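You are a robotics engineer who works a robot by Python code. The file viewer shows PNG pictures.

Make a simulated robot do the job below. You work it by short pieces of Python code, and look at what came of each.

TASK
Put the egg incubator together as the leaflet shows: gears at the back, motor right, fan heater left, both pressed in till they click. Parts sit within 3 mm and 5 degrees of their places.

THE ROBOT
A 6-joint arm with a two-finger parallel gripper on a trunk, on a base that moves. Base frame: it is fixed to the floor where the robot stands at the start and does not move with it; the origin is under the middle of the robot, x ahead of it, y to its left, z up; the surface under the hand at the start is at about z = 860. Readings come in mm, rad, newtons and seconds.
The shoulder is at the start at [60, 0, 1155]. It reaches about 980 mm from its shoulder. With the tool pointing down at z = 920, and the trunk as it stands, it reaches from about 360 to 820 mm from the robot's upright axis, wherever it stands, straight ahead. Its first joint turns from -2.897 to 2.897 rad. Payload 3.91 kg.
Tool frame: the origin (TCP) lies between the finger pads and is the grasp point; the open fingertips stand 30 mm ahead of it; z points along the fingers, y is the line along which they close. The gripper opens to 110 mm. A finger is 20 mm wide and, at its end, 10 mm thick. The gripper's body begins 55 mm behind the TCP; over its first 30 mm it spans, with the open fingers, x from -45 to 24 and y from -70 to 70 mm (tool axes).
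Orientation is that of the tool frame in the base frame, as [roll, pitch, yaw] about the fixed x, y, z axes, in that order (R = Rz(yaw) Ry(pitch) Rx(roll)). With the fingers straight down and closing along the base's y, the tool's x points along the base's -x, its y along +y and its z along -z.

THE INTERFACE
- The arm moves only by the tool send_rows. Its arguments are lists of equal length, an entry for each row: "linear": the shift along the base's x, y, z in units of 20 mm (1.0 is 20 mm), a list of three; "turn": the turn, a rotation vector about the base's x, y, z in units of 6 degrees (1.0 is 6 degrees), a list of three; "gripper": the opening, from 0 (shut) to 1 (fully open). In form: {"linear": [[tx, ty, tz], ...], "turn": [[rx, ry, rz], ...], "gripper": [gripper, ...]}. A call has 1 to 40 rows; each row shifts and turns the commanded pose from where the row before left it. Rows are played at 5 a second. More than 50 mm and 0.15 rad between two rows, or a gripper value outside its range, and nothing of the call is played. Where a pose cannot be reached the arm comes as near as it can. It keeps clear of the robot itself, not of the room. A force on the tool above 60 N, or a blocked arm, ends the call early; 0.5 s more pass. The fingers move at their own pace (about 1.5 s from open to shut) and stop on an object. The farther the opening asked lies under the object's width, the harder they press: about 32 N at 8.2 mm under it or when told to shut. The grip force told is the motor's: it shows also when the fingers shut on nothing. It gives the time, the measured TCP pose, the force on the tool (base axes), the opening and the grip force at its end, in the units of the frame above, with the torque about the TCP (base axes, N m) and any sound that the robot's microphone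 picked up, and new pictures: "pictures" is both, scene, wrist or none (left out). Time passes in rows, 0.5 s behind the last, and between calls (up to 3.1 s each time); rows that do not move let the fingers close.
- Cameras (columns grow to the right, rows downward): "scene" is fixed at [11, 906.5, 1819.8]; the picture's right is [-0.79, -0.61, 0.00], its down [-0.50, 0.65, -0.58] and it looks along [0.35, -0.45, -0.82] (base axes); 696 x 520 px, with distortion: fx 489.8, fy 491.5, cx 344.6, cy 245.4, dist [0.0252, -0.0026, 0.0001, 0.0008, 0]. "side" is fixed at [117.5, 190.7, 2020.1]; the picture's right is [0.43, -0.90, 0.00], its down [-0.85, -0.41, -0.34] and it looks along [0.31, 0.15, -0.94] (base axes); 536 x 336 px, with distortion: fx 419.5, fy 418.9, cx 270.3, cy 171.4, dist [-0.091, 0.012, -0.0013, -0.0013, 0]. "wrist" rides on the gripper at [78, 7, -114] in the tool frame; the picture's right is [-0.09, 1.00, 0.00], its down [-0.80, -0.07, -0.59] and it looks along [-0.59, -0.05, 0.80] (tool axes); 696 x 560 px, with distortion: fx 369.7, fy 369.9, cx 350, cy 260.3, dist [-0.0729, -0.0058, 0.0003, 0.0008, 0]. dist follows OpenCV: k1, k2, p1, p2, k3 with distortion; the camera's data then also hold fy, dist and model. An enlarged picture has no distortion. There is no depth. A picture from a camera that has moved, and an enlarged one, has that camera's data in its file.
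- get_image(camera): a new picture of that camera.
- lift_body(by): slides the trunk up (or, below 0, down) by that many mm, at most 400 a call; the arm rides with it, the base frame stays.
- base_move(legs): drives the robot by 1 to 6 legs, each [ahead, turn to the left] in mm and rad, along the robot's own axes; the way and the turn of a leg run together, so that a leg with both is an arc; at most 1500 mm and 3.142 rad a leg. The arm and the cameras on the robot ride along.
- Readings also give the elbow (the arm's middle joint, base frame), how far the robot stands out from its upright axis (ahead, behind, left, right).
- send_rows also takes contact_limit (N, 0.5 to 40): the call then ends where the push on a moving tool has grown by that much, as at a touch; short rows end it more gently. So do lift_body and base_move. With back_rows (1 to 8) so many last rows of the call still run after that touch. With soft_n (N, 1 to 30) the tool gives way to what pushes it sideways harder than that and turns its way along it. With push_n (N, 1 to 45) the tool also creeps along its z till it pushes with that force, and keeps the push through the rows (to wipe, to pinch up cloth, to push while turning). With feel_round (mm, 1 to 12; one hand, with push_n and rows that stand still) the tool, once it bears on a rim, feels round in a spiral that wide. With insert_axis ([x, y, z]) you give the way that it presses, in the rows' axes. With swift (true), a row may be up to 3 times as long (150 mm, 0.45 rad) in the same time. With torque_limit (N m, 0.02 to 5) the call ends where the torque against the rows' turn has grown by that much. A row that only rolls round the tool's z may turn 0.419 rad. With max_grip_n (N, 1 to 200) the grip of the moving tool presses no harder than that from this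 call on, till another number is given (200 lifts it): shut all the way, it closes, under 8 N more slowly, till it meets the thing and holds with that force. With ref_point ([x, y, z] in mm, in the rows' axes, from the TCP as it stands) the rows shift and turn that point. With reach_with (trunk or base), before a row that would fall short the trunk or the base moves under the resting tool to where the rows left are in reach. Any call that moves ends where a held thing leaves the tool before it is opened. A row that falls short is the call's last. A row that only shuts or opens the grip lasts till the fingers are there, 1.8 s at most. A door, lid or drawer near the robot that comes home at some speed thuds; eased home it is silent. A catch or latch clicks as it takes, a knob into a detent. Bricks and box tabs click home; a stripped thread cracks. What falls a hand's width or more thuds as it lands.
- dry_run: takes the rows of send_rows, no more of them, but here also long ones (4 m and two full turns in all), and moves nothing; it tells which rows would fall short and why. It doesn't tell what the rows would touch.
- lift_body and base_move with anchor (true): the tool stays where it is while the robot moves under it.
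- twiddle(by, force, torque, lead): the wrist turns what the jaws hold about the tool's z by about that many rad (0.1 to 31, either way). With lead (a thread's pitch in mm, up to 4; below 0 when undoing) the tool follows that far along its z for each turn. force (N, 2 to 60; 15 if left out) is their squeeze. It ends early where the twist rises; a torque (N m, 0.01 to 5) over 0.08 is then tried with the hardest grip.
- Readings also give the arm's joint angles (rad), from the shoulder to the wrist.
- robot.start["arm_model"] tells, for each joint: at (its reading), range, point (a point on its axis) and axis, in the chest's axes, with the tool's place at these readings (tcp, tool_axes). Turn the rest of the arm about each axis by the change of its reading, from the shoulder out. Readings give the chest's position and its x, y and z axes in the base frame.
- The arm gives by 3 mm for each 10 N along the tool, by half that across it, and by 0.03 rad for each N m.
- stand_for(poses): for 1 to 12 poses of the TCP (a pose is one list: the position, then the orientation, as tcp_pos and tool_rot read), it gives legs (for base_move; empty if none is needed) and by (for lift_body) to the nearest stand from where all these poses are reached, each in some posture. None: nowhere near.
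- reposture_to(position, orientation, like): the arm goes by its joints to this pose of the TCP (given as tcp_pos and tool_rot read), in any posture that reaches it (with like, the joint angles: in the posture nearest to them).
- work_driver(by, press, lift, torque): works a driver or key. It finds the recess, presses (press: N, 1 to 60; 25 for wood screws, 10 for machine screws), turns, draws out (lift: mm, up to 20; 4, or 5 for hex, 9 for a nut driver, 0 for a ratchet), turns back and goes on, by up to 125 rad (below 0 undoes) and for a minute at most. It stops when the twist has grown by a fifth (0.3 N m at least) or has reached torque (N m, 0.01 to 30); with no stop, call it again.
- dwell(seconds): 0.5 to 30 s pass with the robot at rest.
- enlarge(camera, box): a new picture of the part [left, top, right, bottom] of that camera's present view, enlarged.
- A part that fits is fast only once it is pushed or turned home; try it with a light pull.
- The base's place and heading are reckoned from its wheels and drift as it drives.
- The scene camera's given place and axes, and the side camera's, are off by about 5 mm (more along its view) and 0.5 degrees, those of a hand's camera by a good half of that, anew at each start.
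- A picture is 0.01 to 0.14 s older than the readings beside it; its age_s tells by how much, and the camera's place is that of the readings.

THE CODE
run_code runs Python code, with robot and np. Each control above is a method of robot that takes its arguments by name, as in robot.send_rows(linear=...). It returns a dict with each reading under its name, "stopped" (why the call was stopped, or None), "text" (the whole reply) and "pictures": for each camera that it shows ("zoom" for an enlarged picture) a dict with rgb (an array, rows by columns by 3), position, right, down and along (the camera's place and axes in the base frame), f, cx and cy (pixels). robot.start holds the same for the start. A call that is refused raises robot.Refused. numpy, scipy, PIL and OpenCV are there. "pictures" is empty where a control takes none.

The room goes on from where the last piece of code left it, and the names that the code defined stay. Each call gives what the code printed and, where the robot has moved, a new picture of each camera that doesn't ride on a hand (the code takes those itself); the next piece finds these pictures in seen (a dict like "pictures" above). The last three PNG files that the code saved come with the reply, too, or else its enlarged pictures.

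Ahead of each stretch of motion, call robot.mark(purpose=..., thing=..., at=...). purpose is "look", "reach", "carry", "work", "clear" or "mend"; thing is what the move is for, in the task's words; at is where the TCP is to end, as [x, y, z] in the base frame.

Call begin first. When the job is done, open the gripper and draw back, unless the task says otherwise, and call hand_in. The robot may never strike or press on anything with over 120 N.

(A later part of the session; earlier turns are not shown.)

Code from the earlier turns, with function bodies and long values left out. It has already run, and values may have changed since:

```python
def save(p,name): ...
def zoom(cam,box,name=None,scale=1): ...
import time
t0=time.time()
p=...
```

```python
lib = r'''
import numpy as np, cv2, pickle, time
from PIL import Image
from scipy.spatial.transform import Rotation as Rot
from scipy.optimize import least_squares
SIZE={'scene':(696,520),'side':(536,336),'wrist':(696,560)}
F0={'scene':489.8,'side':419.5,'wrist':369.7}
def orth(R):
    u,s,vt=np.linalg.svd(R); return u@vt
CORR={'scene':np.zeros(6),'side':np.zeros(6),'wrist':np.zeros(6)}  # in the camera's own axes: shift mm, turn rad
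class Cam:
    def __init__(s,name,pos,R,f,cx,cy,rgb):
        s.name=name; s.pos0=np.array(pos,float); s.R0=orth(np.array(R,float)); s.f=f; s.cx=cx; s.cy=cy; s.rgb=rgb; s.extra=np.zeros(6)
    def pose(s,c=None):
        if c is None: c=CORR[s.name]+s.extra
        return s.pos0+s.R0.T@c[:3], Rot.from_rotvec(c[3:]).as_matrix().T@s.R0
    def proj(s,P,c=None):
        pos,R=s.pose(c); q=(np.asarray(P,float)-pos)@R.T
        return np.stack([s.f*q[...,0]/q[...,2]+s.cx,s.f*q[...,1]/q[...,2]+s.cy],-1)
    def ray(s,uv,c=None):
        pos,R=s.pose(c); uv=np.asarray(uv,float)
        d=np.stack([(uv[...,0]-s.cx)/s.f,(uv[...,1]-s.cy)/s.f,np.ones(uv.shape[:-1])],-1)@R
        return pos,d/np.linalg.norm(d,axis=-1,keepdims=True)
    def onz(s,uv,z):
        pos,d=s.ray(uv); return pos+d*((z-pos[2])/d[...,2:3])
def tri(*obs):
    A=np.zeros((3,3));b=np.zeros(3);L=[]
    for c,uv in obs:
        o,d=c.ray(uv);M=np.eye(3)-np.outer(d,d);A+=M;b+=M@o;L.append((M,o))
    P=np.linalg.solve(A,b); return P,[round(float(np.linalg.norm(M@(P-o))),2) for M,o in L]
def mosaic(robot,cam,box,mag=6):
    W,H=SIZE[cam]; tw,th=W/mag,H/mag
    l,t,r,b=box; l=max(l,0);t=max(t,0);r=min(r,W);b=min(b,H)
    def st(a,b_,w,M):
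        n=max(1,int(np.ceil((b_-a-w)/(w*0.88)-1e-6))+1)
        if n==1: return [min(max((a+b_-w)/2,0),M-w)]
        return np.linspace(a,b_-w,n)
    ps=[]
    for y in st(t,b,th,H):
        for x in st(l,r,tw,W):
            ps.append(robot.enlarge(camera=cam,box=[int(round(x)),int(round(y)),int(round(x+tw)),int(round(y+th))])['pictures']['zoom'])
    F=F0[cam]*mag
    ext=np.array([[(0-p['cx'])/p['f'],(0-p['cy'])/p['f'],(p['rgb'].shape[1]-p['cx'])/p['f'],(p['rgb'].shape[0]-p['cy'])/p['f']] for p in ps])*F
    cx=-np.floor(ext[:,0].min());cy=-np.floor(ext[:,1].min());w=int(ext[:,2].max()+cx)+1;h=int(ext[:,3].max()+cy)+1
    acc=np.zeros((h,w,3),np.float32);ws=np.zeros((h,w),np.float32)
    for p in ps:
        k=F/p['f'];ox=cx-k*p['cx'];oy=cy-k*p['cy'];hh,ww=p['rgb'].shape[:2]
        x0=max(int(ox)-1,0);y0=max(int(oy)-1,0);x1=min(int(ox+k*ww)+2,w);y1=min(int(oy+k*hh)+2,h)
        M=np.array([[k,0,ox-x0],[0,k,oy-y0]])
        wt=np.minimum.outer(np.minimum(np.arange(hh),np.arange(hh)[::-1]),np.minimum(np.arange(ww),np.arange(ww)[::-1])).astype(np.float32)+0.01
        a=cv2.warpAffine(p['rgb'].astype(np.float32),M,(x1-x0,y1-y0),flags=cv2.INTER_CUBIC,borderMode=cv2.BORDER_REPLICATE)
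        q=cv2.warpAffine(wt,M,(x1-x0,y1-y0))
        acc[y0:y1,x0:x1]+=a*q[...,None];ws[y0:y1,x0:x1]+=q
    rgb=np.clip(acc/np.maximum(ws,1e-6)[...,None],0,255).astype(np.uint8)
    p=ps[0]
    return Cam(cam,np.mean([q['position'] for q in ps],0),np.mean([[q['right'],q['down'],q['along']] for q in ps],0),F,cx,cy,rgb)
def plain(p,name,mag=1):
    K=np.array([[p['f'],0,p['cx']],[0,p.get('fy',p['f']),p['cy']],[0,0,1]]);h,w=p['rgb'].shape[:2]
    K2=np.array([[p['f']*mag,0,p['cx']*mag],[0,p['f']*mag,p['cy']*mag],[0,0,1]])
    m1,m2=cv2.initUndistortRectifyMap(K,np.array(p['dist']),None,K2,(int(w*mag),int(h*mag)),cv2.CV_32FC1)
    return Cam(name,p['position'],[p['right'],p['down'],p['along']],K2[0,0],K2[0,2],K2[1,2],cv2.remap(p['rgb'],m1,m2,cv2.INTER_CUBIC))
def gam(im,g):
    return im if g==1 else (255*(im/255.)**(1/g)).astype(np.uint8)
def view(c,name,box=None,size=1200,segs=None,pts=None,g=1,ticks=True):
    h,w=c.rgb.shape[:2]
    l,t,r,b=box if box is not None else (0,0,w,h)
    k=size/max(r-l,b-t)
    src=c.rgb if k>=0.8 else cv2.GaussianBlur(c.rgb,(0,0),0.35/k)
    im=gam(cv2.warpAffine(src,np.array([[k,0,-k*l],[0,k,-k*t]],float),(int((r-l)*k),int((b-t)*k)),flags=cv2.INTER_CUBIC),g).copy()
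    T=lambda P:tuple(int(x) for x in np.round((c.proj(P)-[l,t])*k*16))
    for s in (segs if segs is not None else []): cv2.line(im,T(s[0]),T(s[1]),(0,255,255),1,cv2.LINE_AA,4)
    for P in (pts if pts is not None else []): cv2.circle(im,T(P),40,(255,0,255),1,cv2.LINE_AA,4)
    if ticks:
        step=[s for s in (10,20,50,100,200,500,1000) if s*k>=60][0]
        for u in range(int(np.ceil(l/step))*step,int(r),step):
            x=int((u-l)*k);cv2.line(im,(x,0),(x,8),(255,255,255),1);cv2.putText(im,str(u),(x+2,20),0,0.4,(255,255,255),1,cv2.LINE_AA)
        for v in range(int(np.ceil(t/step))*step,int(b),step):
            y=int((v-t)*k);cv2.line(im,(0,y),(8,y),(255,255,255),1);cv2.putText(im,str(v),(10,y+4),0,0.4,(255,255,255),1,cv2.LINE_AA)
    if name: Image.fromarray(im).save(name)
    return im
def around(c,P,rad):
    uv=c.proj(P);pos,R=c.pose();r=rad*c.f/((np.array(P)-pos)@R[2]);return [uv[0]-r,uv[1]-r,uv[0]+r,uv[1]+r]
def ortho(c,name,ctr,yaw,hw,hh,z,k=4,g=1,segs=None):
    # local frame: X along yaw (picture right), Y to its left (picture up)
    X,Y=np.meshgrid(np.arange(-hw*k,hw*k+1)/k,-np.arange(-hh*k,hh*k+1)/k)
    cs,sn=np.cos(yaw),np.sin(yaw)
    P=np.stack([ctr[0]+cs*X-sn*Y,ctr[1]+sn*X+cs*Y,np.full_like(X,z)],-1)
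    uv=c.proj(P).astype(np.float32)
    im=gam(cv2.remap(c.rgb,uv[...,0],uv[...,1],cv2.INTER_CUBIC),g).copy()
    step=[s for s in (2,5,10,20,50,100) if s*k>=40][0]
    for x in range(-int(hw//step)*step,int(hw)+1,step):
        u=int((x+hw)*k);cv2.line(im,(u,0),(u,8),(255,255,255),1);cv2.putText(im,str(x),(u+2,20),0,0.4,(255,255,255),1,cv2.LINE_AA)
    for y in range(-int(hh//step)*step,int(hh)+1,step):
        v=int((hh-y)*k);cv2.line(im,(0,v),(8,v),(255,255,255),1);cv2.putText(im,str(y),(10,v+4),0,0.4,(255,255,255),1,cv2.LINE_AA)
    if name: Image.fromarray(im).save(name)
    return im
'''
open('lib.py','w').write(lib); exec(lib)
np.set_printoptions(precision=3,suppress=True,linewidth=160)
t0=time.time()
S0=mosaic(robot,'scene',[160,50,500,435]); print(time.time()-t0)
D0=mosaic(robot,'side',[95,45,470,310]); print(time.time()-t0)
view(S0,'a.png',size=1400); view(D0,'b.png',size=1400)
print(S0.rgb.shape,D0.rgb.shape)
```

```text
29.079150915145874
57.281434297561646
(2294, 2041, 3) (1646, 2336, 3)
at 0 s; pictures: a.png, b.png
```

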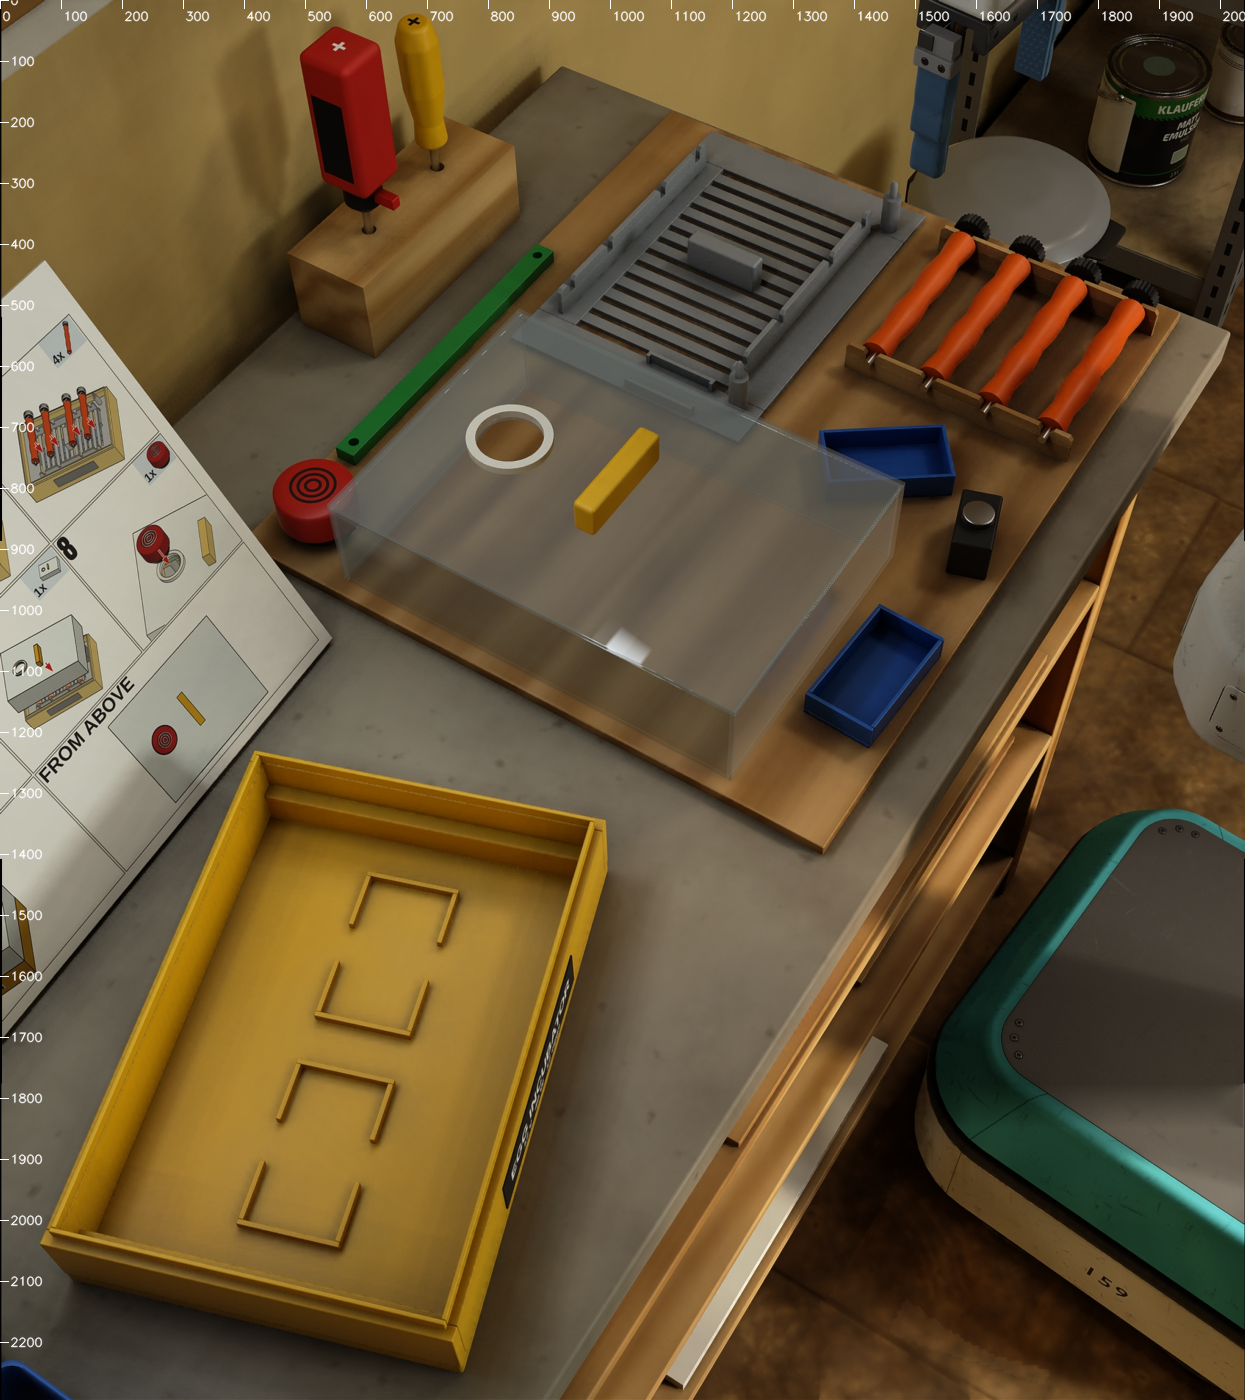

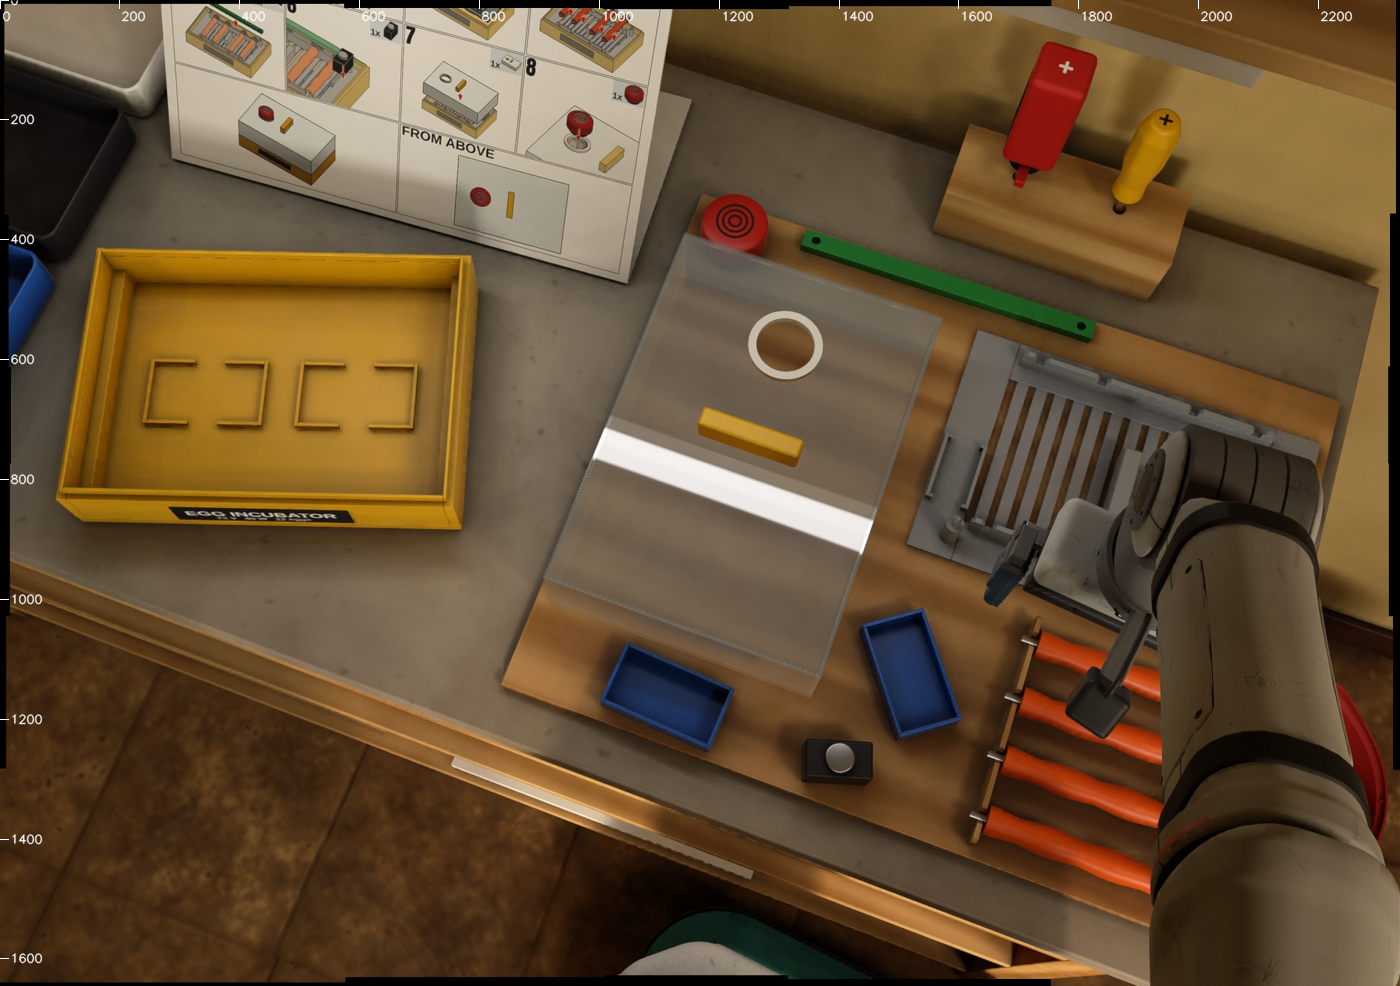

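```python
t0=time.time()
W0=mosaic(robot,'wrist',[125,0,696,325]); print(time.time()-t0)
view(W0,'c.png',size=1600); print(W0.rgb.shape)
```

```text
35.90603804588318
(2336, 3970, 3)
at 0 s; pictures: c.png
```

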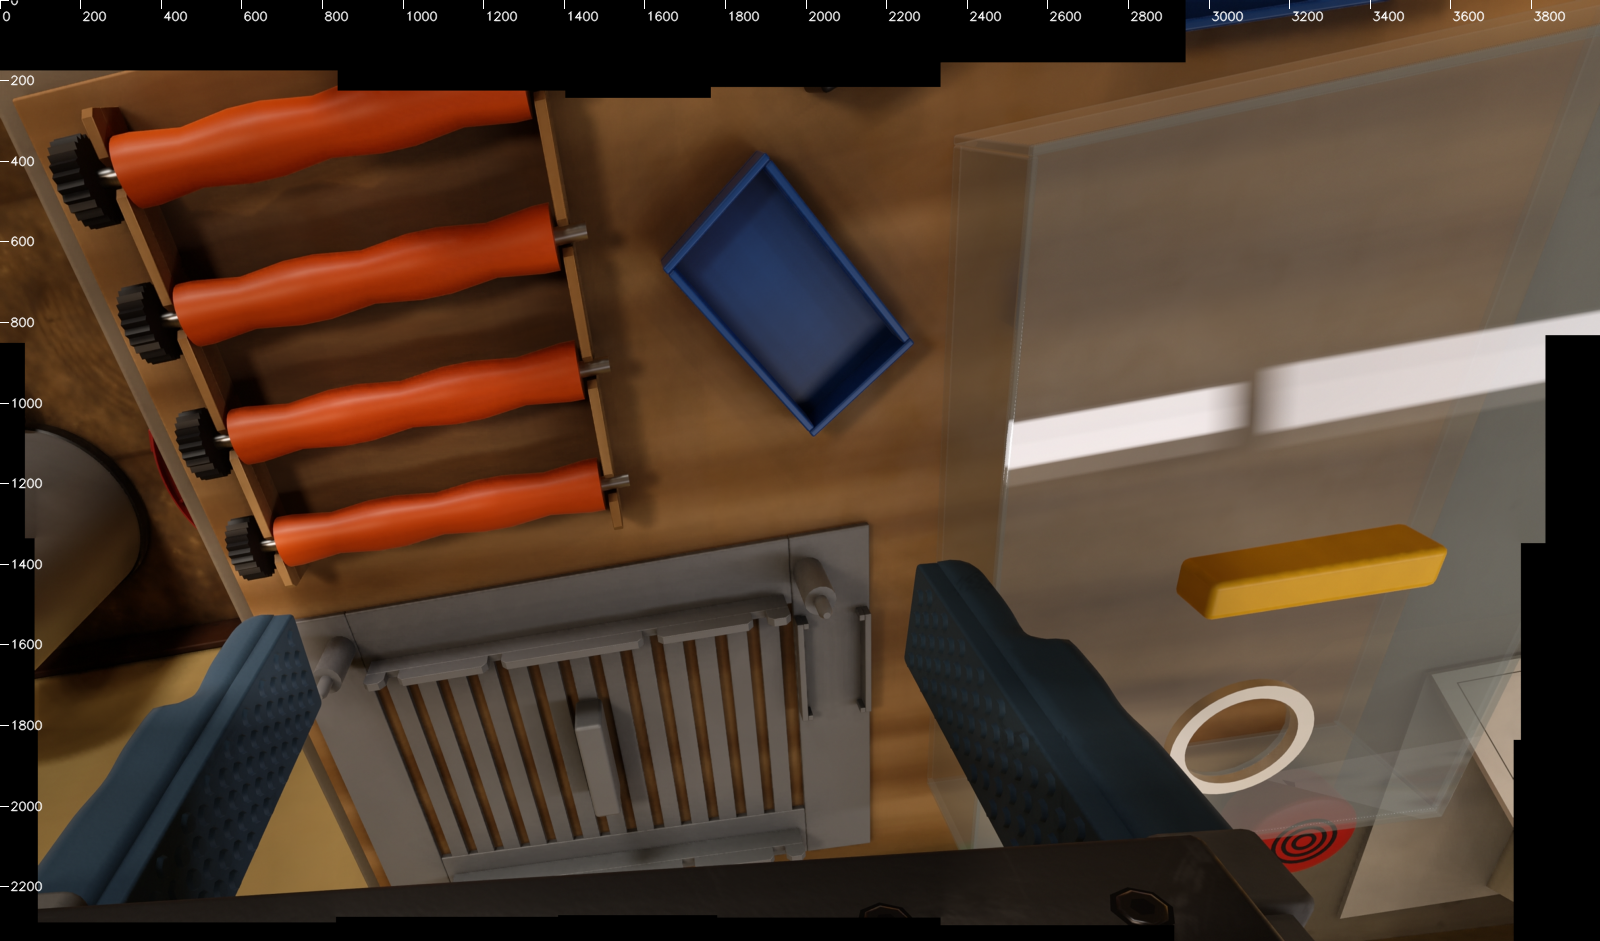

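```python
lib2=r'''
def montage(items,name,rad=20,cell=200,cols=7,g=1.5):
    rows=(len(items)+cols-1)//cols
    M=np.zeros((rows*cell,cols*cell,3),np.uint8)
    for i,(c,uv,lab) in enumerate(items):
        im=view(c,None,[uv[0]-rad,uv[1]-rad,uv[0]+rad,uv[1]+rad],size=cell,g=g,ticks=False)
        im=cv2.copyMakeBorder(im,0,2,0,2,cv2.BORDER_REPLICATE)[:cell,:cell].copy()
        h=cell//2
        for a,b in (((h-14,h),(h-4,h)),((h+4,h),(h+14,h)),((h,h-14),(h,h-4)),((h,h+4),(h,h+14))): cv2.line(im,a,b,(255,0,255),1)
        cv2.putText(im,lab,(3,14),0,0.45,(255,255,255),1,cv2.LINE_AA);cv2.rectangle(im,(0,0),(cell-1,cell-1),(0,0,0),1)
        M[i//cols*cell:(i//cols+1)*cell,i%cols*cell:(i%cols+1)*cell]=im
    Image.fromarray(M).save(name)
def Rof(rpy): return Rot.from_euler('xyz',rpy).as_matrix()
def Rz(a): return Rot.from_rotvec([0,0,a]).as_matrix()
'''
open('lib2.py','w').write(lib2); exec(lib2)
kS,kD,kW=1400/2294,1400/2336,1600/3970
raw={
'A1':dict(S=(819,431),D=(923,608),W=(814,436)),
'A2':dict(S=(946,425),D=(960,719),W=(663,268)),
'A3':dict(S=(955,477),D=(899,737),W=(765,155)),
'A4':dict(S=(828,483),D=(861,626),W=(912,342)),
'B1':dict(S=(880,605),D=(734,688)),
'B2':dict(S=(943,638),D=(708,748)),
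'B3':dict(S=(872,725),D=(601,699)),
'B4':dict(S=(806,692),D=(628,644)),
'G1':dict(S=(741,442),D=(907,543),W=(868,523)),
'G2':dict(S=(511,337),D=(978,330),W=(871,842)),
'Gs':dict(S=(764,408),D=(952,560),W=(789,538)),
'Gs2':dict(S=(902,242),W=(345,613)),
'H1':dict(S=(353,442),D=(816,241)),
'H2':dict(S=(538,255),D=(1081,326)),
'F':dict(S=(313,484),D=(735,220),W=(1304,841)),
'brd':dict(S=(823,848),D=(502,684)),
'brd2':dict(S=(1178,313),W=(13,100)),
'brd3':dict(S=(670,111),D=(1339,401)),
'tab':dict(S=(562,66),D=(1378,288)),
'r1':dict(S=(869,362),D=(1022,637),W=(628,480)),
'r2':dict(S=(926,386),D=(1005,696),W=(609,366)),
'r3':dict(S=(984,411),D=(988,755),W=(586,231)),
'r4':dict(S=(1043,437),D=(970,816)),
'xr':dict(S=(339,46),D=(1066,67)),
'xy':dict(S=(413,21),D=(1166,119)),
'Y1':dict(S=(369,872),D=(419,364)),
'Y2':dict(S=(459,889),D=(414,428)),
'Y3':dict(S=(341,1247),D=(143,423)),
'Y4':dict(S=(237,1222),D=(152,359)),
'Yb':dict(S=(464,1372),D=(83,521)),
'Yb2':dict(S=(607,870),D=(461,529)),
'Yt1':dict(S=(256,751),D=(466,256)),
'Yt2':dict(S=(448,1327),D=(62,491)),
'lf':dict(S=(331,637),D=(628,282)),
'ring':dict(S=(509.5,436),D=(785.5,345),W=(1242,739)),
}
CAMS={'S0':S0,'D0':D0,'W0':W0}
OBS={}
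for n,d in raw.items():
    for k,uv in d.items(): OBS[(k+'0',n)]=np.array(uv)/{'S':kS,'D':kD,'W':kW}[k]
def show(keys,name,**kw): montage([(CAMS[c],OBS[(c,n)],c+' '+n) for c,n in keys],name,**kw)
for c,f in (('S0','a.png'),('D0','b.png'),('W0','c.png')): show([k for k in OBS if k[0]==c],f)
for n in raw: print(n,*tri(*[(CAMS[c],uv) for (c,m),uv in OBS.items() if m==n]))
```

```text
A1 [477.675 131.771 885.293] [6.67, 0.41, 6.52]
A2 [408.702  73.104 889.145] [5.96, 0.79, 6.22]
A3 [376.823 109.875 888.057] [6.17, 0.35, 5.88]
A4 [443.844 168.776 885.673] [6.57, 0.47, 6.24]
B1 [358.504 237.39  887.098] [1.83, 1.83]
B2 [309.199 236.02  888.762] [2.55, 2.55]
B3 [306.296 324.004 892.28 ] [1.91, 1.91]
B4 [355.138 325.155 886.694] [2.71, 2.71]
G1 [525.634 162.2   868.294] [5.52, 1.26, 6.77]
G2 [729.334 181.267 864.504] [6.95, 1.56, 6.18]
Gs [529.587 125.467 869.573] [7.72, 0.98, 7.08]
Gs2 [552.776 -92.238 865.866] [8.34, 8.34]
H1 [745.372 337.06  873.706] [3.62, 3.62]
H2 [767.371 104.972 876.645] [4.25, 4.25]
F [712.997 402.605 903.89 ] [5.87, 1.64, 6.6]
brd [287.557 401.547 864.165] [1.35, 1.35]
brd2 [ 338.385 -144.6    882.311] [6.65, 6.65]
brd3 [ 804.153 -112.172  865.287] [6.09, 6.09]
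tab [ 926.443 -114.151  855.271] [5.92, 5.92]
r1 [488.679  53.677 886.835] [6.18, 0.6, 6.46]
r2 [440.768  49.549 889.059] [6.54, 0.98, 5.65]
r3 [393.582  45.307 890.532] [6.67, 1.22, 5.49]
r4 [349.398  41.463 889.478] [4.3, 4.3]
xr [ 843.549  203.299 1083.351] [4.34, 4.34]
xy [ 856.651  120.417 1052.993] [4.67, 4.67]
Y1 [495.079 588.244 869.452] [0.78, 0.78]
Y2 [442.877 563.902 870.966] [1.08, 1.08]
Y3 [348.557 765.962 870.004] [0.77, 0.77]
Y4 [401.47  790.425 870.017] [0.07, 0.07]
Yb [257.561 771.824 853.794] [0.97, 0.97]
Yb2 [386.631 492.082 855.604] [1.09, 1.09]
Yt1 [582.527 584.446 916.277] [1.77, 1.77]
Yt2 [263.218 769.147 915.232] [1.47, 1.47]
lf [645.068 467.781 859.36 ] [2.09, 2.09]
ring [608.113 313.25  944.484] [6.24, 1.65, 6.7]
at 0 s; pictures: a.png, b.png, c.png
```

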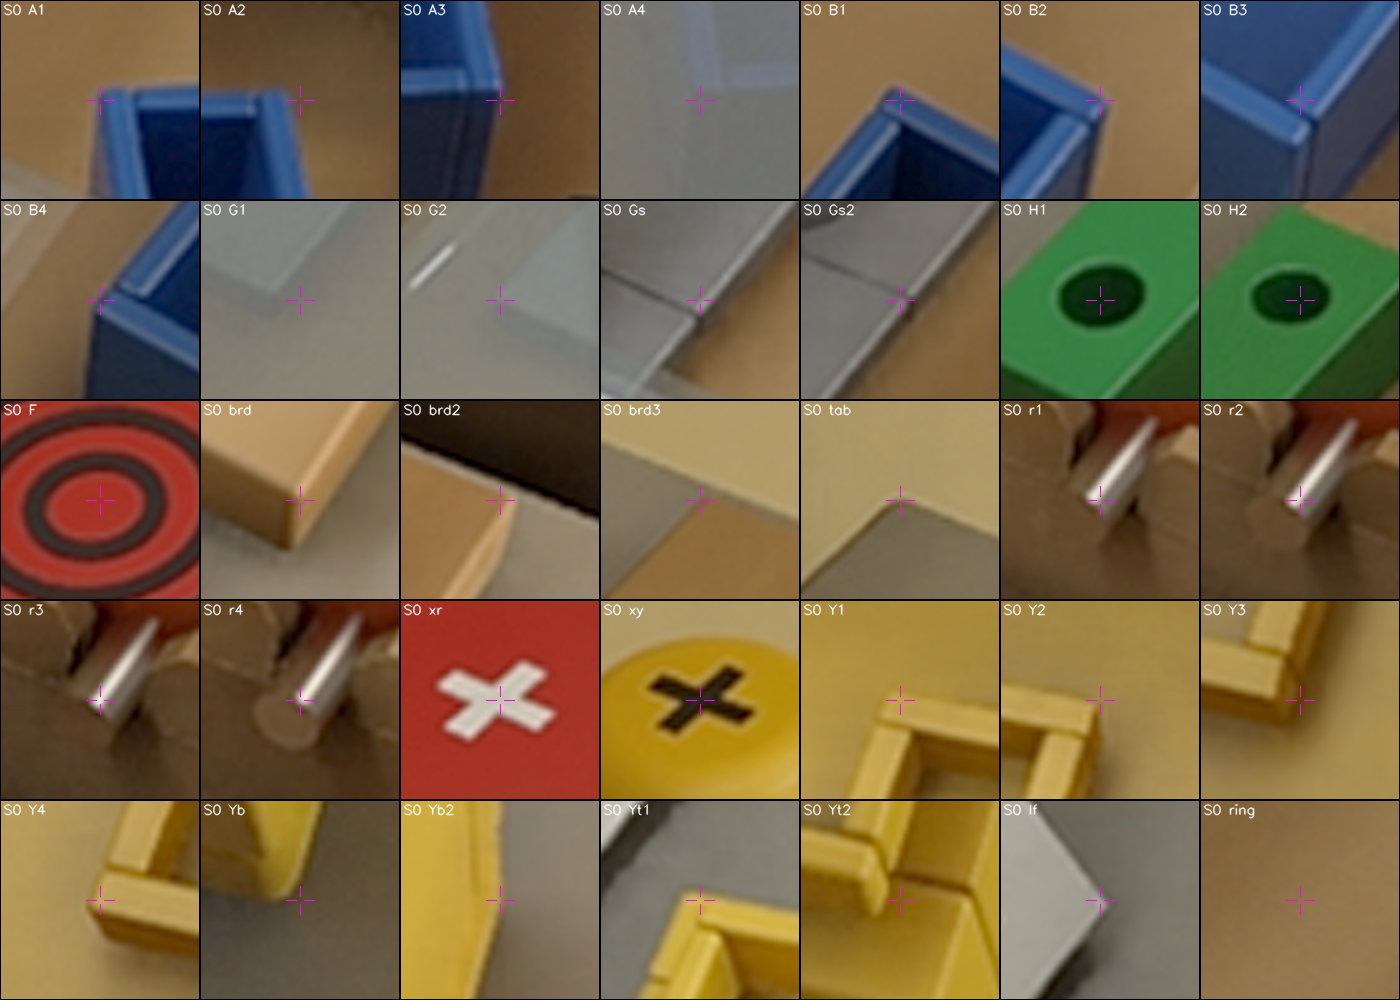

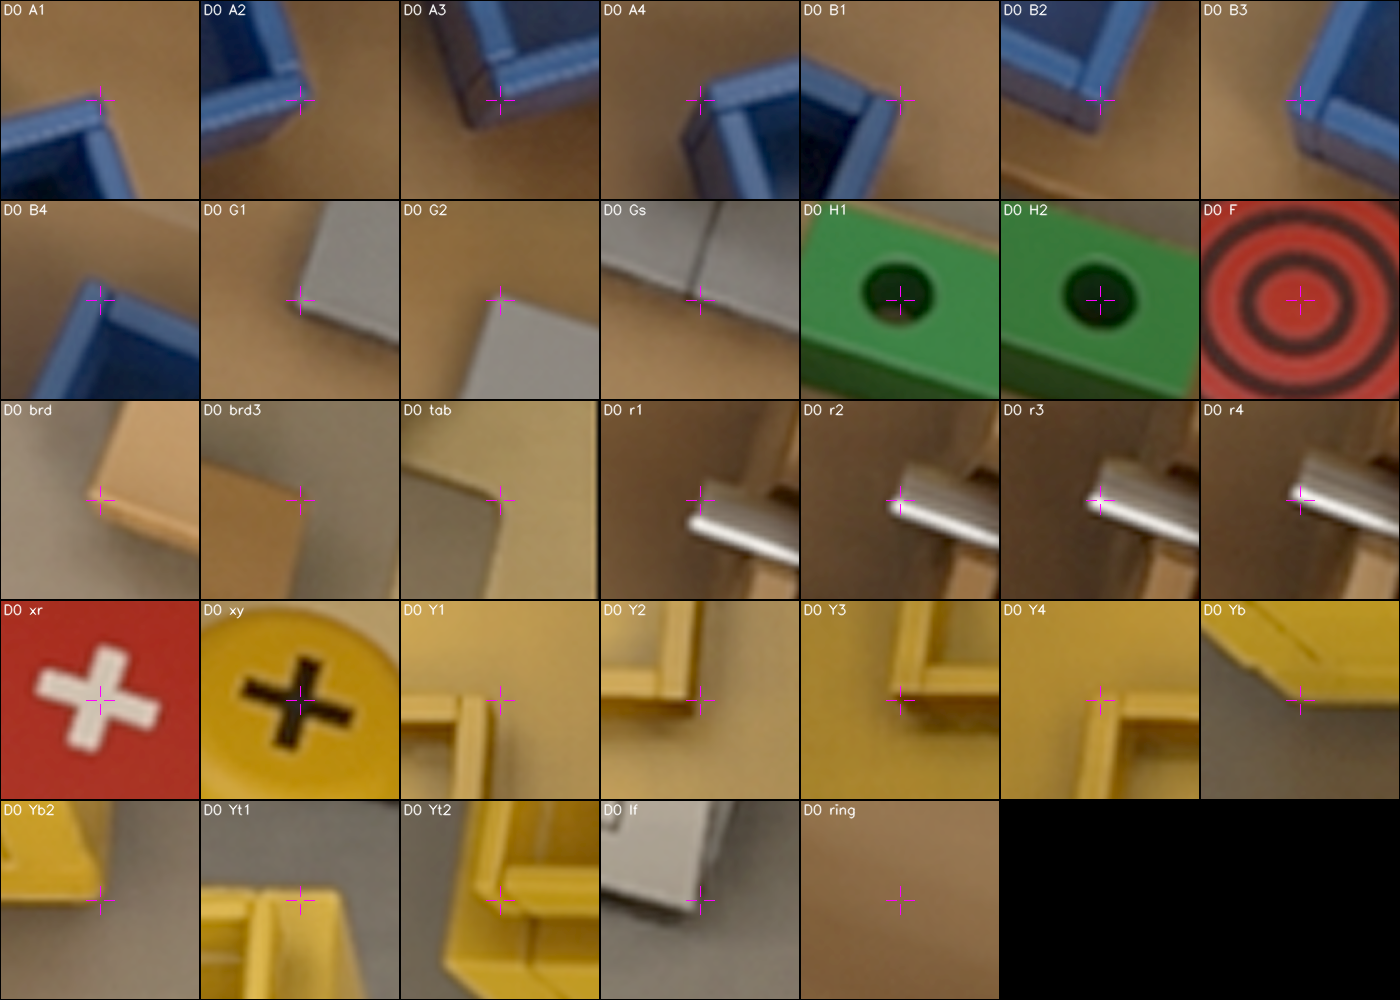

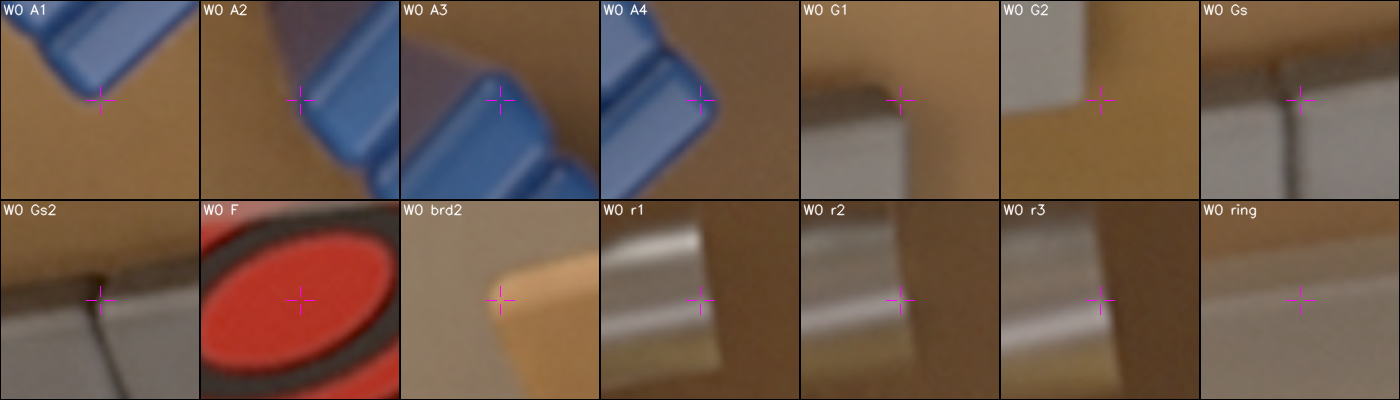

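```python
off={'S0':dict(A1=(0,-10),A2=(-15,-9),A3=(-1,-10),A4=(-3,-5),B1=(-7,-13),B2=(7,5),B3=(-2,42),B4=(-2,5),G1=(-25,-7),G2=(3,0),Gs=(-2,18),Gs2=(3,0),H1=(2,-4),H2=(-9,-3),F=(-5,7),brd=(-4,5),brd2=None,brd3=(3,3),tab=(3,-5),r1=(-10,15),r2=(-20,15),r3=(-15,17),r4=(-13,17),xr=(-4,0),xy=(1,-1),Y1=(-13,-7),Y2=(-2,3),Y3=(-23,0),Y4=(-12,2),Yb=(-13,2),Yb2=(1,5),Yt1=(-10,-10),Yt2=(-28,-32),lf=(8,5),ring=None),
'D0':dict(A1=(0,-8),A2=(12,-5),A3=(2,-4),A4=(4,-18),B1=(1,0),B2=(2,2),B3=(-10,6),B4=(-11,-24),G1=(0,-3),G2=(-5,-6),Gs=(-8,-10),H1=(-2,-7),H2=(1,-4),F=(-3,4),brd=(-9,-13),brd3=(8,-5),tab=(3,1),r1=(-3,10),r2=(-2,-5),r3=(-4,-12),r4=(-2,-20),xr=(-3,-1),xy=(-3,3),Y1=(-13,-4),Y2=(-12,0),Y3=(-5,-6),Y4=(-8,-6),Yb=(-5,1),Yb2=(2,3),Yt1=(-20,-11),Yt2=(-25,-10),lf=(-7,8),ring=None),
'W0':dict(A1=(-8,2),A2=(-2,3),A3=(-1,-34),A4=(22,7),G1=(4,15),G2=(-15,1),Gs=(-17,5),Gs2=(-10,11),F=(-5,0),brd2=None,r1=(7,-2),r2=(3,-15),r3=(8,2),ring=None)}
def applyoff(off,k=5):
    for c,d in off.items():
        for n,o in d.items():
            if o is None: OBS.pop((c,n),None)
            else: OBS[(c,n)]=OBS[(c,n)]+np.array(o)/k
applyoff(off)
st=robot.start
def fingersegs(r):
    P=np.array(r['tcp_pos']);R=Rof(r['tool_rot']);w=r['gripper_width']/2;segs=[]
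    for s in (-1,1):
        c=[[-10,s*w,30],[10,s*w,30],[10,s*(w+10),30],[-10,s*(w+10),30]]
        for i in range(4):
            segs.append((P+R@c[i],P+R@c[(i+1)%4])); segs.append((P+R@c[i],P+R@(np.array(c[i])-[0,0,30])))
    return segs
fs=fingersegs(st)
S0b=mosaic(robot,'scene',[385,0,501,105]);CAMS['S0b']=S0b
view(S0b,'a.png',around(S0b,st['tcp_pos'],80),segs=fs,g=1.5,size=1000)
view(D0,'b.png',around(D0,np.array(st['tcp_pos'])+[0,55,0],50),segs=fs,g=1.5,size=800)
view(W0,'c.png',[300,1200,2900,2200],segs=fs,g=1.5,size=1500)
```

```text
at 0 s; pictures: a.png, b.png, c.png
```

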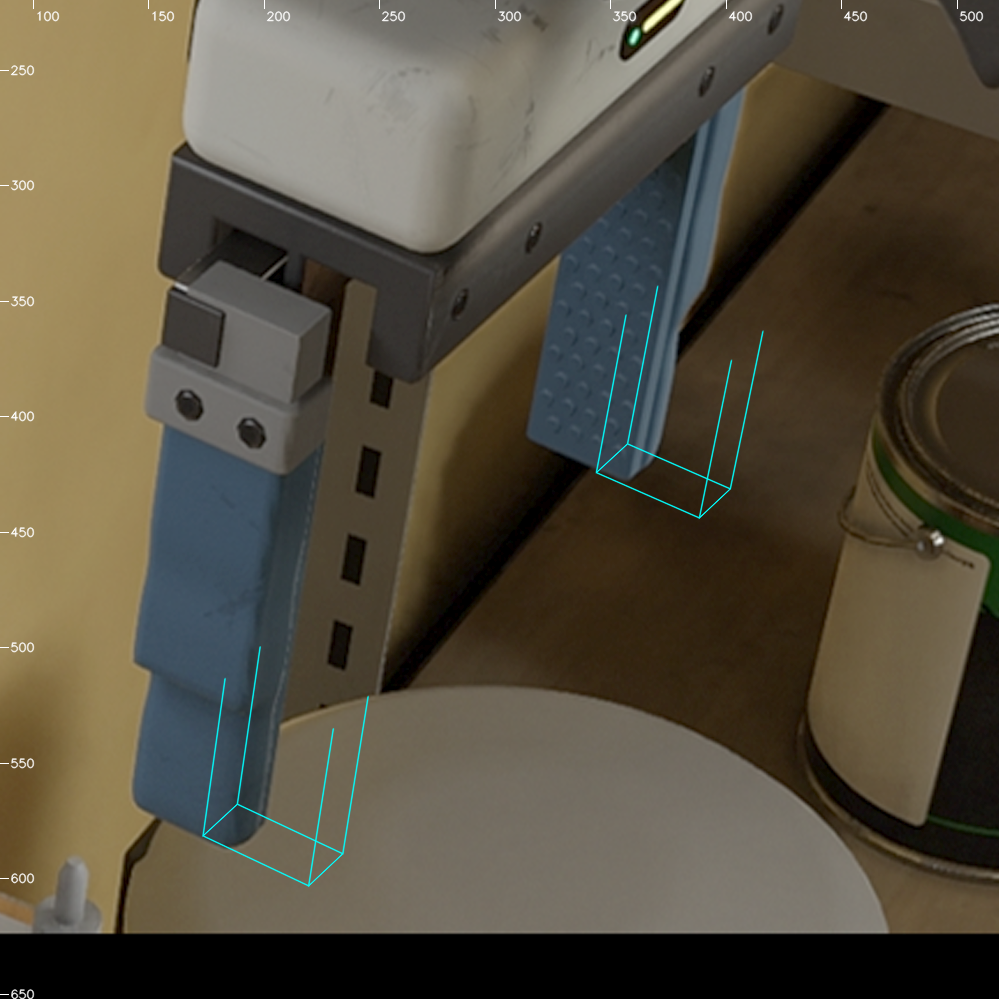

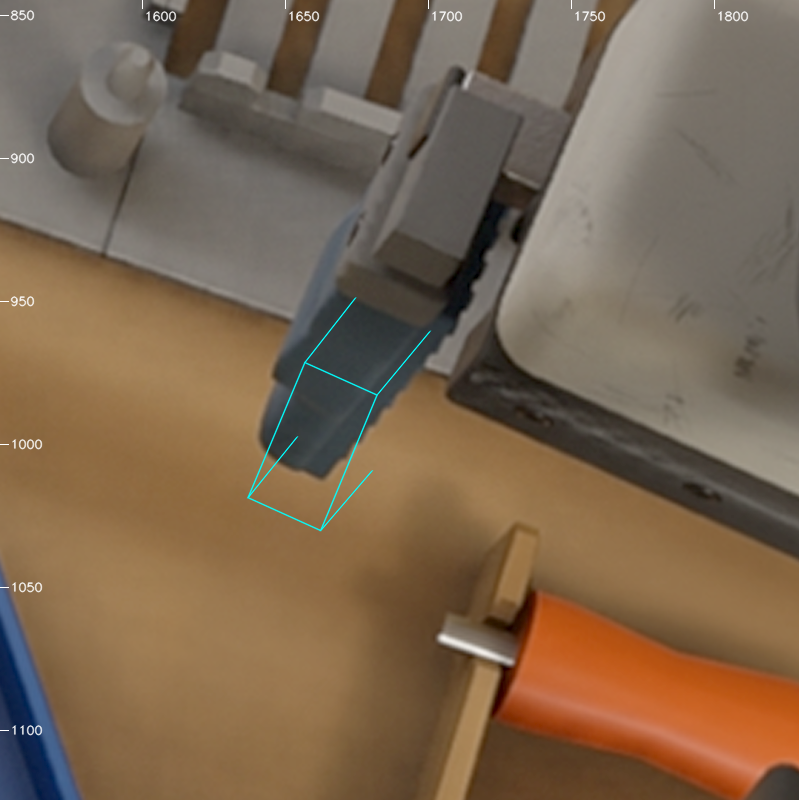

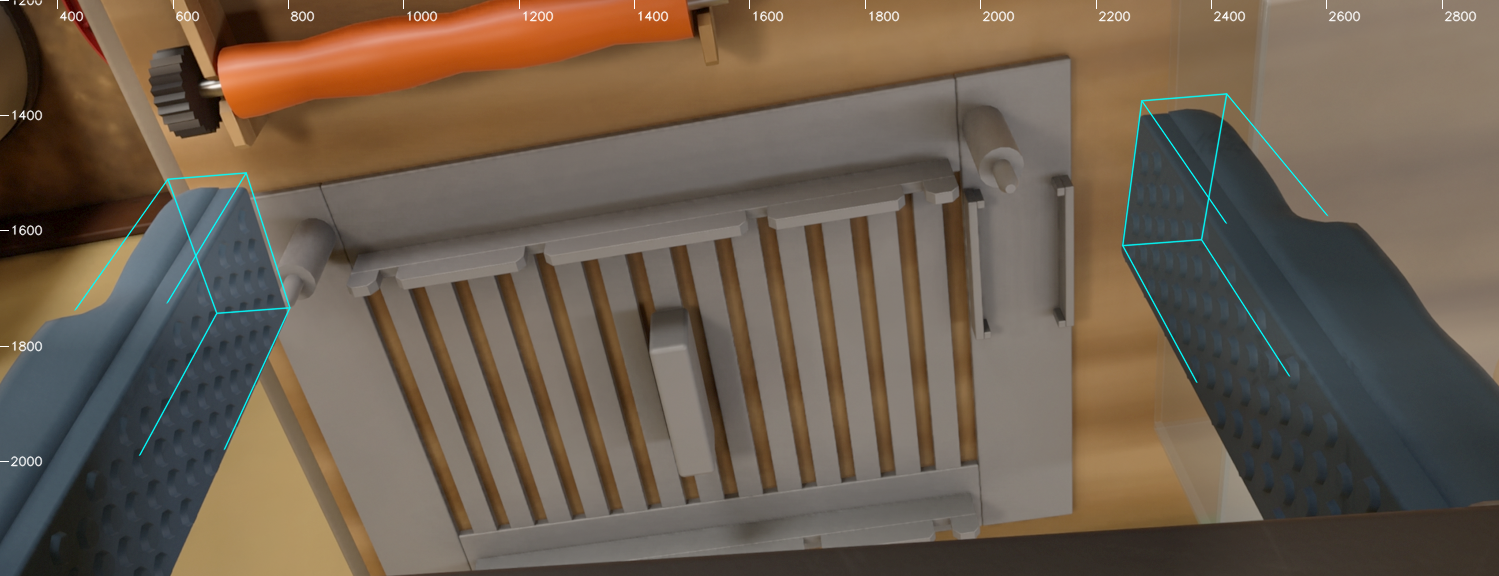

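```python
def frombox(box,size,xy):
    k=size/max(box[2]-box[0],box[3]-box[1]); return np.array(xy)/k+np.array(box[:2])
bS=around(S0b,st['tcp_pos'],80); bD=around(D0,np.array(st['tcp_pos'])+[0,55,0],50); bW=[300,1200,2900,2200]
for n,xy in {'t_mm':(528,437),'t_pm':(622,480),'t_s1':(460,303),'t_s2':(534,236),'t_s3':(707,80),'t_s4':(776,17),'t_led':(635,37)}.items(): OBS[('S0b',n)]=frombox(bS,1000,xy)
for n,xy in {'t_pp':(324,479),'t_s1':(532,417),'t_s2':(701,491)}.items(): OBS[('D0',n)]=frombox(bD,800,xy)
for n,xy in {'t_pm':(247,187),'t_mm':(291,309),'t_pp':(1140,115),'t_mp':(1122,250)}.items(): OBS[('W0',n)]=frombox(bW,1500,xy)
W0b=mosaic(robot,'wrist',[110,290,600,470],mag=3);CAMS['W0b']=W0b
view(W0b,'a.png',size=1600,g=1.8);print(W0b.rgb.shape)
def settcp(c,r): c.tcp=(np.array(r['tcp_pos']),Rof(r['tool_rot']),r['gripper_width'])
for c in CAMS.values(): settcp(c,st)
r=robot.get_image(camera='wrist'); print(r.keys(), r['text'])
print(repr(st['tool_rot']),repr(st['tcp_pos']))
```

```text
(607, 1580, 3)
dict_keys(['stopped', 'text', 'taken', 'pictures']) taken
[-3.142, 0.0, 3.141] [427.3, 46.1, 1149.5]
at 0 s; pictures: a.png
```

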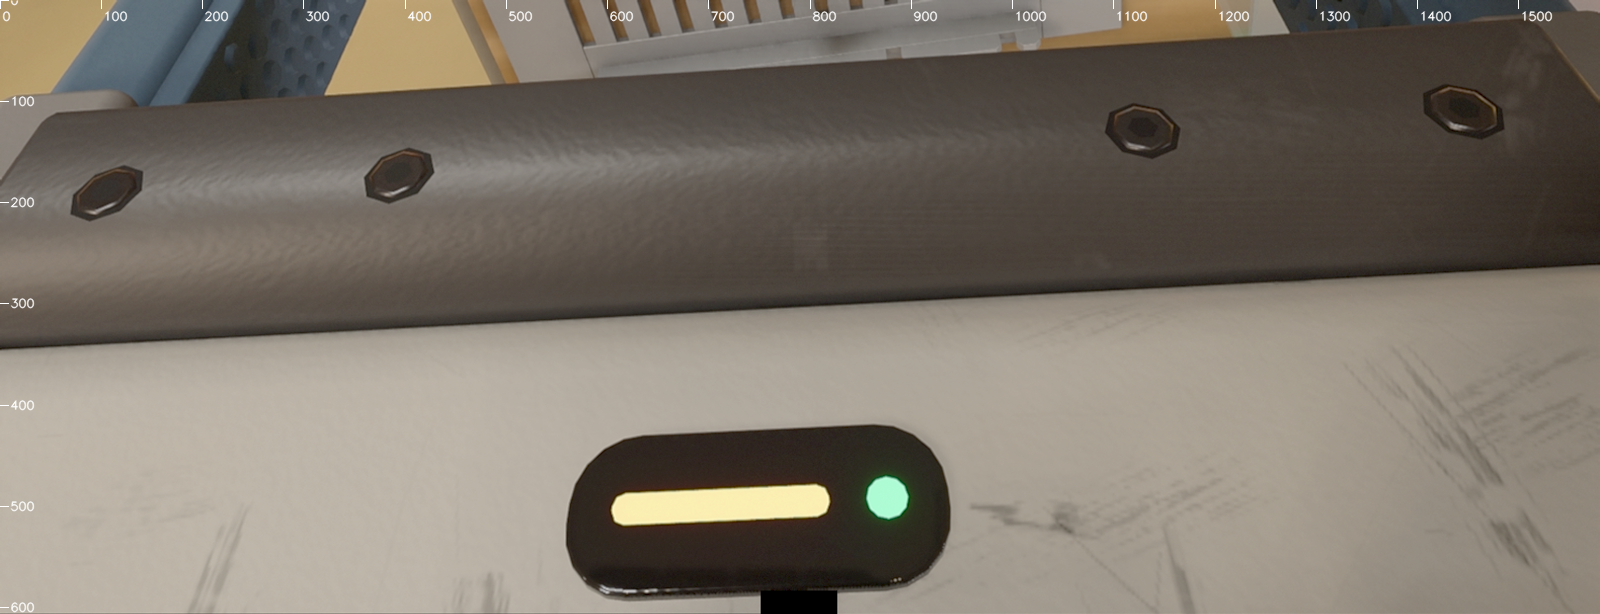

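```python
for n,xy in {'t_s1':(1463,110),'t_s2':(1143,129),'t_s3':(399,174),'t_s4':(107,192),'t_led':(887,497)}.items(): OBS[('W0b',n)]=np.array(xy)*1580/1600
lib3=r'''
def toolpt(n,tp,w):
    h,xs,y1,y2,zs,lx,ly,lz,dw,tz=tp
    if n[2] in 'pm': return np.array([h if n[2]=='p' else -h,(w/2+dw)*(1 if n[3]=='p' else -1),tz])
    if n=='t_led': return np.array([lx,ly,lz])
    return np.array([xs,{'1':y1,'2':y2,'3':-y2,'4':-y1}[n[3]],zs])
TP=np.array([9.3,24,55,30,-62,24,10,-90,0,30.])
PTS={}
def BA(verbose=True,sig_pose=(0.3,0.001)):
    global TP
    names=sorted({n for c,n in OBS if not n.startswith('t_') and sum(1 for k in OBS if k[1]==n)>1})
    for n in names:
        if n not in PTS: PTS[n]=tri(*[(CAMS[c],uv) for (c,m),uv in OBS.items() if m==n])[0]
    idx={n:i for i,n in enumerate(names)}
    keys=[k for k in OBS if k[1] in idx or k[1].startswith('t_')]
    cn=['scene','side','wrist']
    poses=sorted({tuple(np.round(CAMS[c].tcp[0],0)) for c,n in keys if CAMS[c].name=='wrist' or n.startswith('t_')})
    pi={p:i for i,p in enumerate(poses)};NP=6*len(poses)
    x0=np.concatenate([CORR[c] for c in cn]+[TP,np.zeros(NP)]+[PTS[n] for n in names])
    bycam={}
    for c,n in keys: bycam.setdefault(c,[]).append(n)
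    def extra(cam,e):
        P=cam.tcp[0]; d=e[:3]+np.cross(e[3:],cam.pos0-P); return np.r_[cam.R0@d,cam.R0@e[3:]]
    def res(x,det=False):
        C={c:x[6*i:6*i+6] for i,c in enumerate(cn)};tp=x[18:28];E=x[28:28+NP].reshape(-1,6);X=x[28+NP:].reshape(-1,3);out=[];dd={}
        for c,ns in bycam.items():
            cam=CAMS[c];P,R,w=cam.tcp;j=pi.get(tuple(np.round(P,0)));e=E[j] if j is not None else np.zeros(6)
            R2=Rot.from_rotvec(e[3:]).as_matrix()@R
            Q=np.array([P+e[:3]+R2@toolpt(n,tp,w) if n.startswith('t_') else X[idx[n]] for n in ns])
            cc=C[cam.name]+(extra(cam,e) if cam.name=='wrist' else 0)
            d=cam.proj(Q,cc)-np.array([OBS[(c,n)] for n in ns])
            dist=np.linalg.norm(Q-cam.pos0,axis=1)
            s=np.hypot(0.7,0.2*cam.f/dist)
            out.append((d/s[:,None]).ravel())
            if det:
                for n,v,ss in zip(ns,d,s): dd[(c,n)]=(v,ss)
        if det: return dd
        out.append(C['scene']/[5,5,10,.009,.009,.009]);out.append(C['side']/[5,5,10,.009,.009,.009]);out.append(C['wrist']/[3,3,5,.005,.005,.005])
        out.append([(tp[0]-9.5)/0.7,tp[8]/0.4,(tp[9]-30)/0.4])
        out.append((E/np.repeat(sig_pose,3)).ravel())
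        for g in LEVEL:
            z=np.array([X[idx[n],2] for n in g if n in idx])
            if len(z)>1: out.append((z-z.mean())/0.25)
        for n,z,s in ZFIX:
            if n in idx: out.append([(X[idx[n],2]-z)/s])
        return np.concatenate(out)
    s=least_squares(res,x0,loss='soft_l1',f_scale=1.5,x_scale='jac');x=s.x
    for i,c in enumerate(cn): CORR[c]=x[6*i:6*i+6].copy()
    TP=x[18:28];E=x[28:28+NP].reshape(-1,6)
    for c in bycam:
        cam=CAMS[c]
        if cam.name=='wrist': cam.extra=extra(cam,E[pi[tuple(np.round(cam.tcp[0],0))]])
    for n in names: PTS[n]=x[28+NP:].reshape(-1,3)[idx[n]]
    sd=np.sqrt(np.diag(np.linalg.pinv(s.jac.T@s.jac)))
    print('cost',s.cost,'n',len(s.fun),len(x))
    for i,c in enumerate(cn): print(c,CORR[c][:3],np.degrees(CORR[c][3:]),'+-',sd[6*i:6*i+3],np.degrees(sd[6*i+3:6*i+6]))
    print('TP',TP)
    for p,e in zip(poses,E): print('pose',[int(v) for v in p],e[:3],np.degrees(e[3:]))
    for k,(v,ss) in res(x,True).items():
        if np.linalg.norm(v)/ss>2.2: print('  big',k,v,round(ss,1))
    if verbose:
        for n in names:
            if verbose is True or any(n.startswith(v) for v in verbose): print(n,PTS[n].round(1),sd[28+NP:].reshape(-1,3)[idx[n]].round(1))
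'''
open('lib3.py','w').write(lib3); exec(lib3)
LEVEL=[['A1','A2','A3','A4','B1','B2','B3','B4'],['G1','G2','Gs','Gs2'],['r1','r2','r3','r4'],['Y1','Y2','Y3','Y4'],['Yb','Yb2','tab'],['H1','H2'],['brd','brd3'],['Yt1','Yt2']]
ZFIX=[('tab',860,5)]
BA()
```

```text
cost 30.54444555579217 n 249 133
scene [ 0.978 -2.153  8.967] [-0.227  0.596  0.138] +- [2.47  2.138 5.818] [0.059 0.113 0.097]
side [ 0.7   -0.758  1.639] [-0.449 -0.08  -0.155] +- [1.824 1.825 4.806] [0.104 0.083 0.098]
wrist [-0.052 -1.385 -1.853] [-0.174 -0.016  0.015] +- [0.214 0.41  0.962] [0.107 0.085 0.075]
TP [  9.364  22.897  45.693  25.079 -63.65   24.406   6.613 -87.518   0.402  29.976]
pose [427, 46, 1150] [-0.009  0.012  0.011] [-0.018 -0.006  0.002]
  big ('S0', 'r1') [-1.87  -0.774] 0.8
  big ('W0', 'r1') [-0.519 -3.227] 1.3
A1 [469.2 129.6 888.9] [0.7 0.7 1.5]
A2 [402.2  70.6 889. ] [0.6 0.5 1.5]
A3 [369.5 107.6 889. ] [0.6 0.6 1.5]
A4 [436.4 166.7 888.9] [0.6 0.8 1.5]
B1 [348.7 233.9 889. ] [0.8 1.1 1.5]
B2 [299.3 232.3 888.9] [0.9 1.1 1.5]
B3 [296.3 321.  889. ] [1.  1.5 1.5]
B4 [345.5 322.6 889. ] [0.9 1.5 1.5]
F [700.2 397.4 908.4] [1.7 2.  1.6]
G1 [517.1 160.3 871.7] [0.9 0.8 1.6]
G2 [714.8 178.8 871.8] [1.8 1.  1.6]
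Gs [520.7 123.8 871.7] [0.8 0.7 1.6]
Gs2 [541.  -91.  871.7] [1.  1.  1.6]
H1 [728.7 333.3 878.9] [1.9 1.7 1.7]
H2 [752.3 103.  878.9] [1.9 1.  1.7]
Y1 [482.3 582.9 876.1] [1.2 2.9 1.7]
Y2 [430.7 558.8 876.1] [1.1 2.7 1.7]
Y3 [338.8 759.  876. ] [1.5 3.8 1.7]
Y4 [390.6 782.7 876.1] [1.5 3.9 1.7]
Yb [248.6 764.9 858.6] [1.7 3.8 1.8]
Yb2 [375.7 487.  858.5] [1.  2.4 1.8]
Yt1 [567.7 579.3 924.5] [1.4 2.9 1.6]
Yt2 [254.7 762.1 924.6] [1.7 3.8 1.6]
brd [278.2 398.3 866.6] [1.2 1.9 1.7]
brd3 [ 788.5 -113.5  866.6] [2.2 1.3 1.7]
lf [629.1 462.6 864. ] [1.5 2.3 1.9]
r1 [480.7  52.2 887. ] [0.8 0.5 1.5]
r2 [434.3  47.8 887. ] [0.6 0.5 1.5]
r3 [387.7  43.4 887. ] [0.6 0.5 1.5]
r4 [340.7  38.8 887. ] [0.7 0.6 1.5]
tab [ 907.2 -114.2  858.6] [2.8 1.5 1.8]
xr [ 827.   201.4 1084.7] [2.3 1.2 1.2]
xy [ 839.3  119.2 1054.7] [2.3 1.  1.2]
at 0 s; pictures: none, as the robot has not moved
```

```python
Sf=mosaic(robot,'scene',[230,100,696,520],mag=2);Df=mosaic(robot,'side',[0,168,536,336],mag=2)
# floor grid and the robot's stated outline
segs=[]
for z in (0,):
    c=[[260,-263,z],[260,270,z],[-260,270,z],[-260,-263,z]]
    for i in range(4): segs.append((c[i],c[(i+1)%4]))
view(Sf,'a.png',segs=segs,g=1.6,size=1400);view(Df,'b.png',segs=segs,g=1.6,size=1400)
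print(Sf.rgb.shape,Df.rgb.shape)
def down(yaw): return [np.pi,0,np.pi+yaw]
poses=[[419,119,900]+down(0.7),[322,277,900]+down(1.6),[335,160,910]+down(.4),[628,35,905]+down(0.1),[347,-29,905]+down(-1.47),[740,218,900]+down(1.67),[700,397,915]+down(0.5),[373,753,930]+down(.43),[488,706,1000]+down(2.0),[411,671,1100]+down(.43)]
print(robot.stand_for(poses=poses))
```

```text
(834, 930, 3) (357, 1142, 3)
{'stopped': None, 'text': 'legs: None\nby: None', 'legs': None, 'by': None, 'pictures': {}}
at 0 s; pictures: scene, side, a.png, b.png
```

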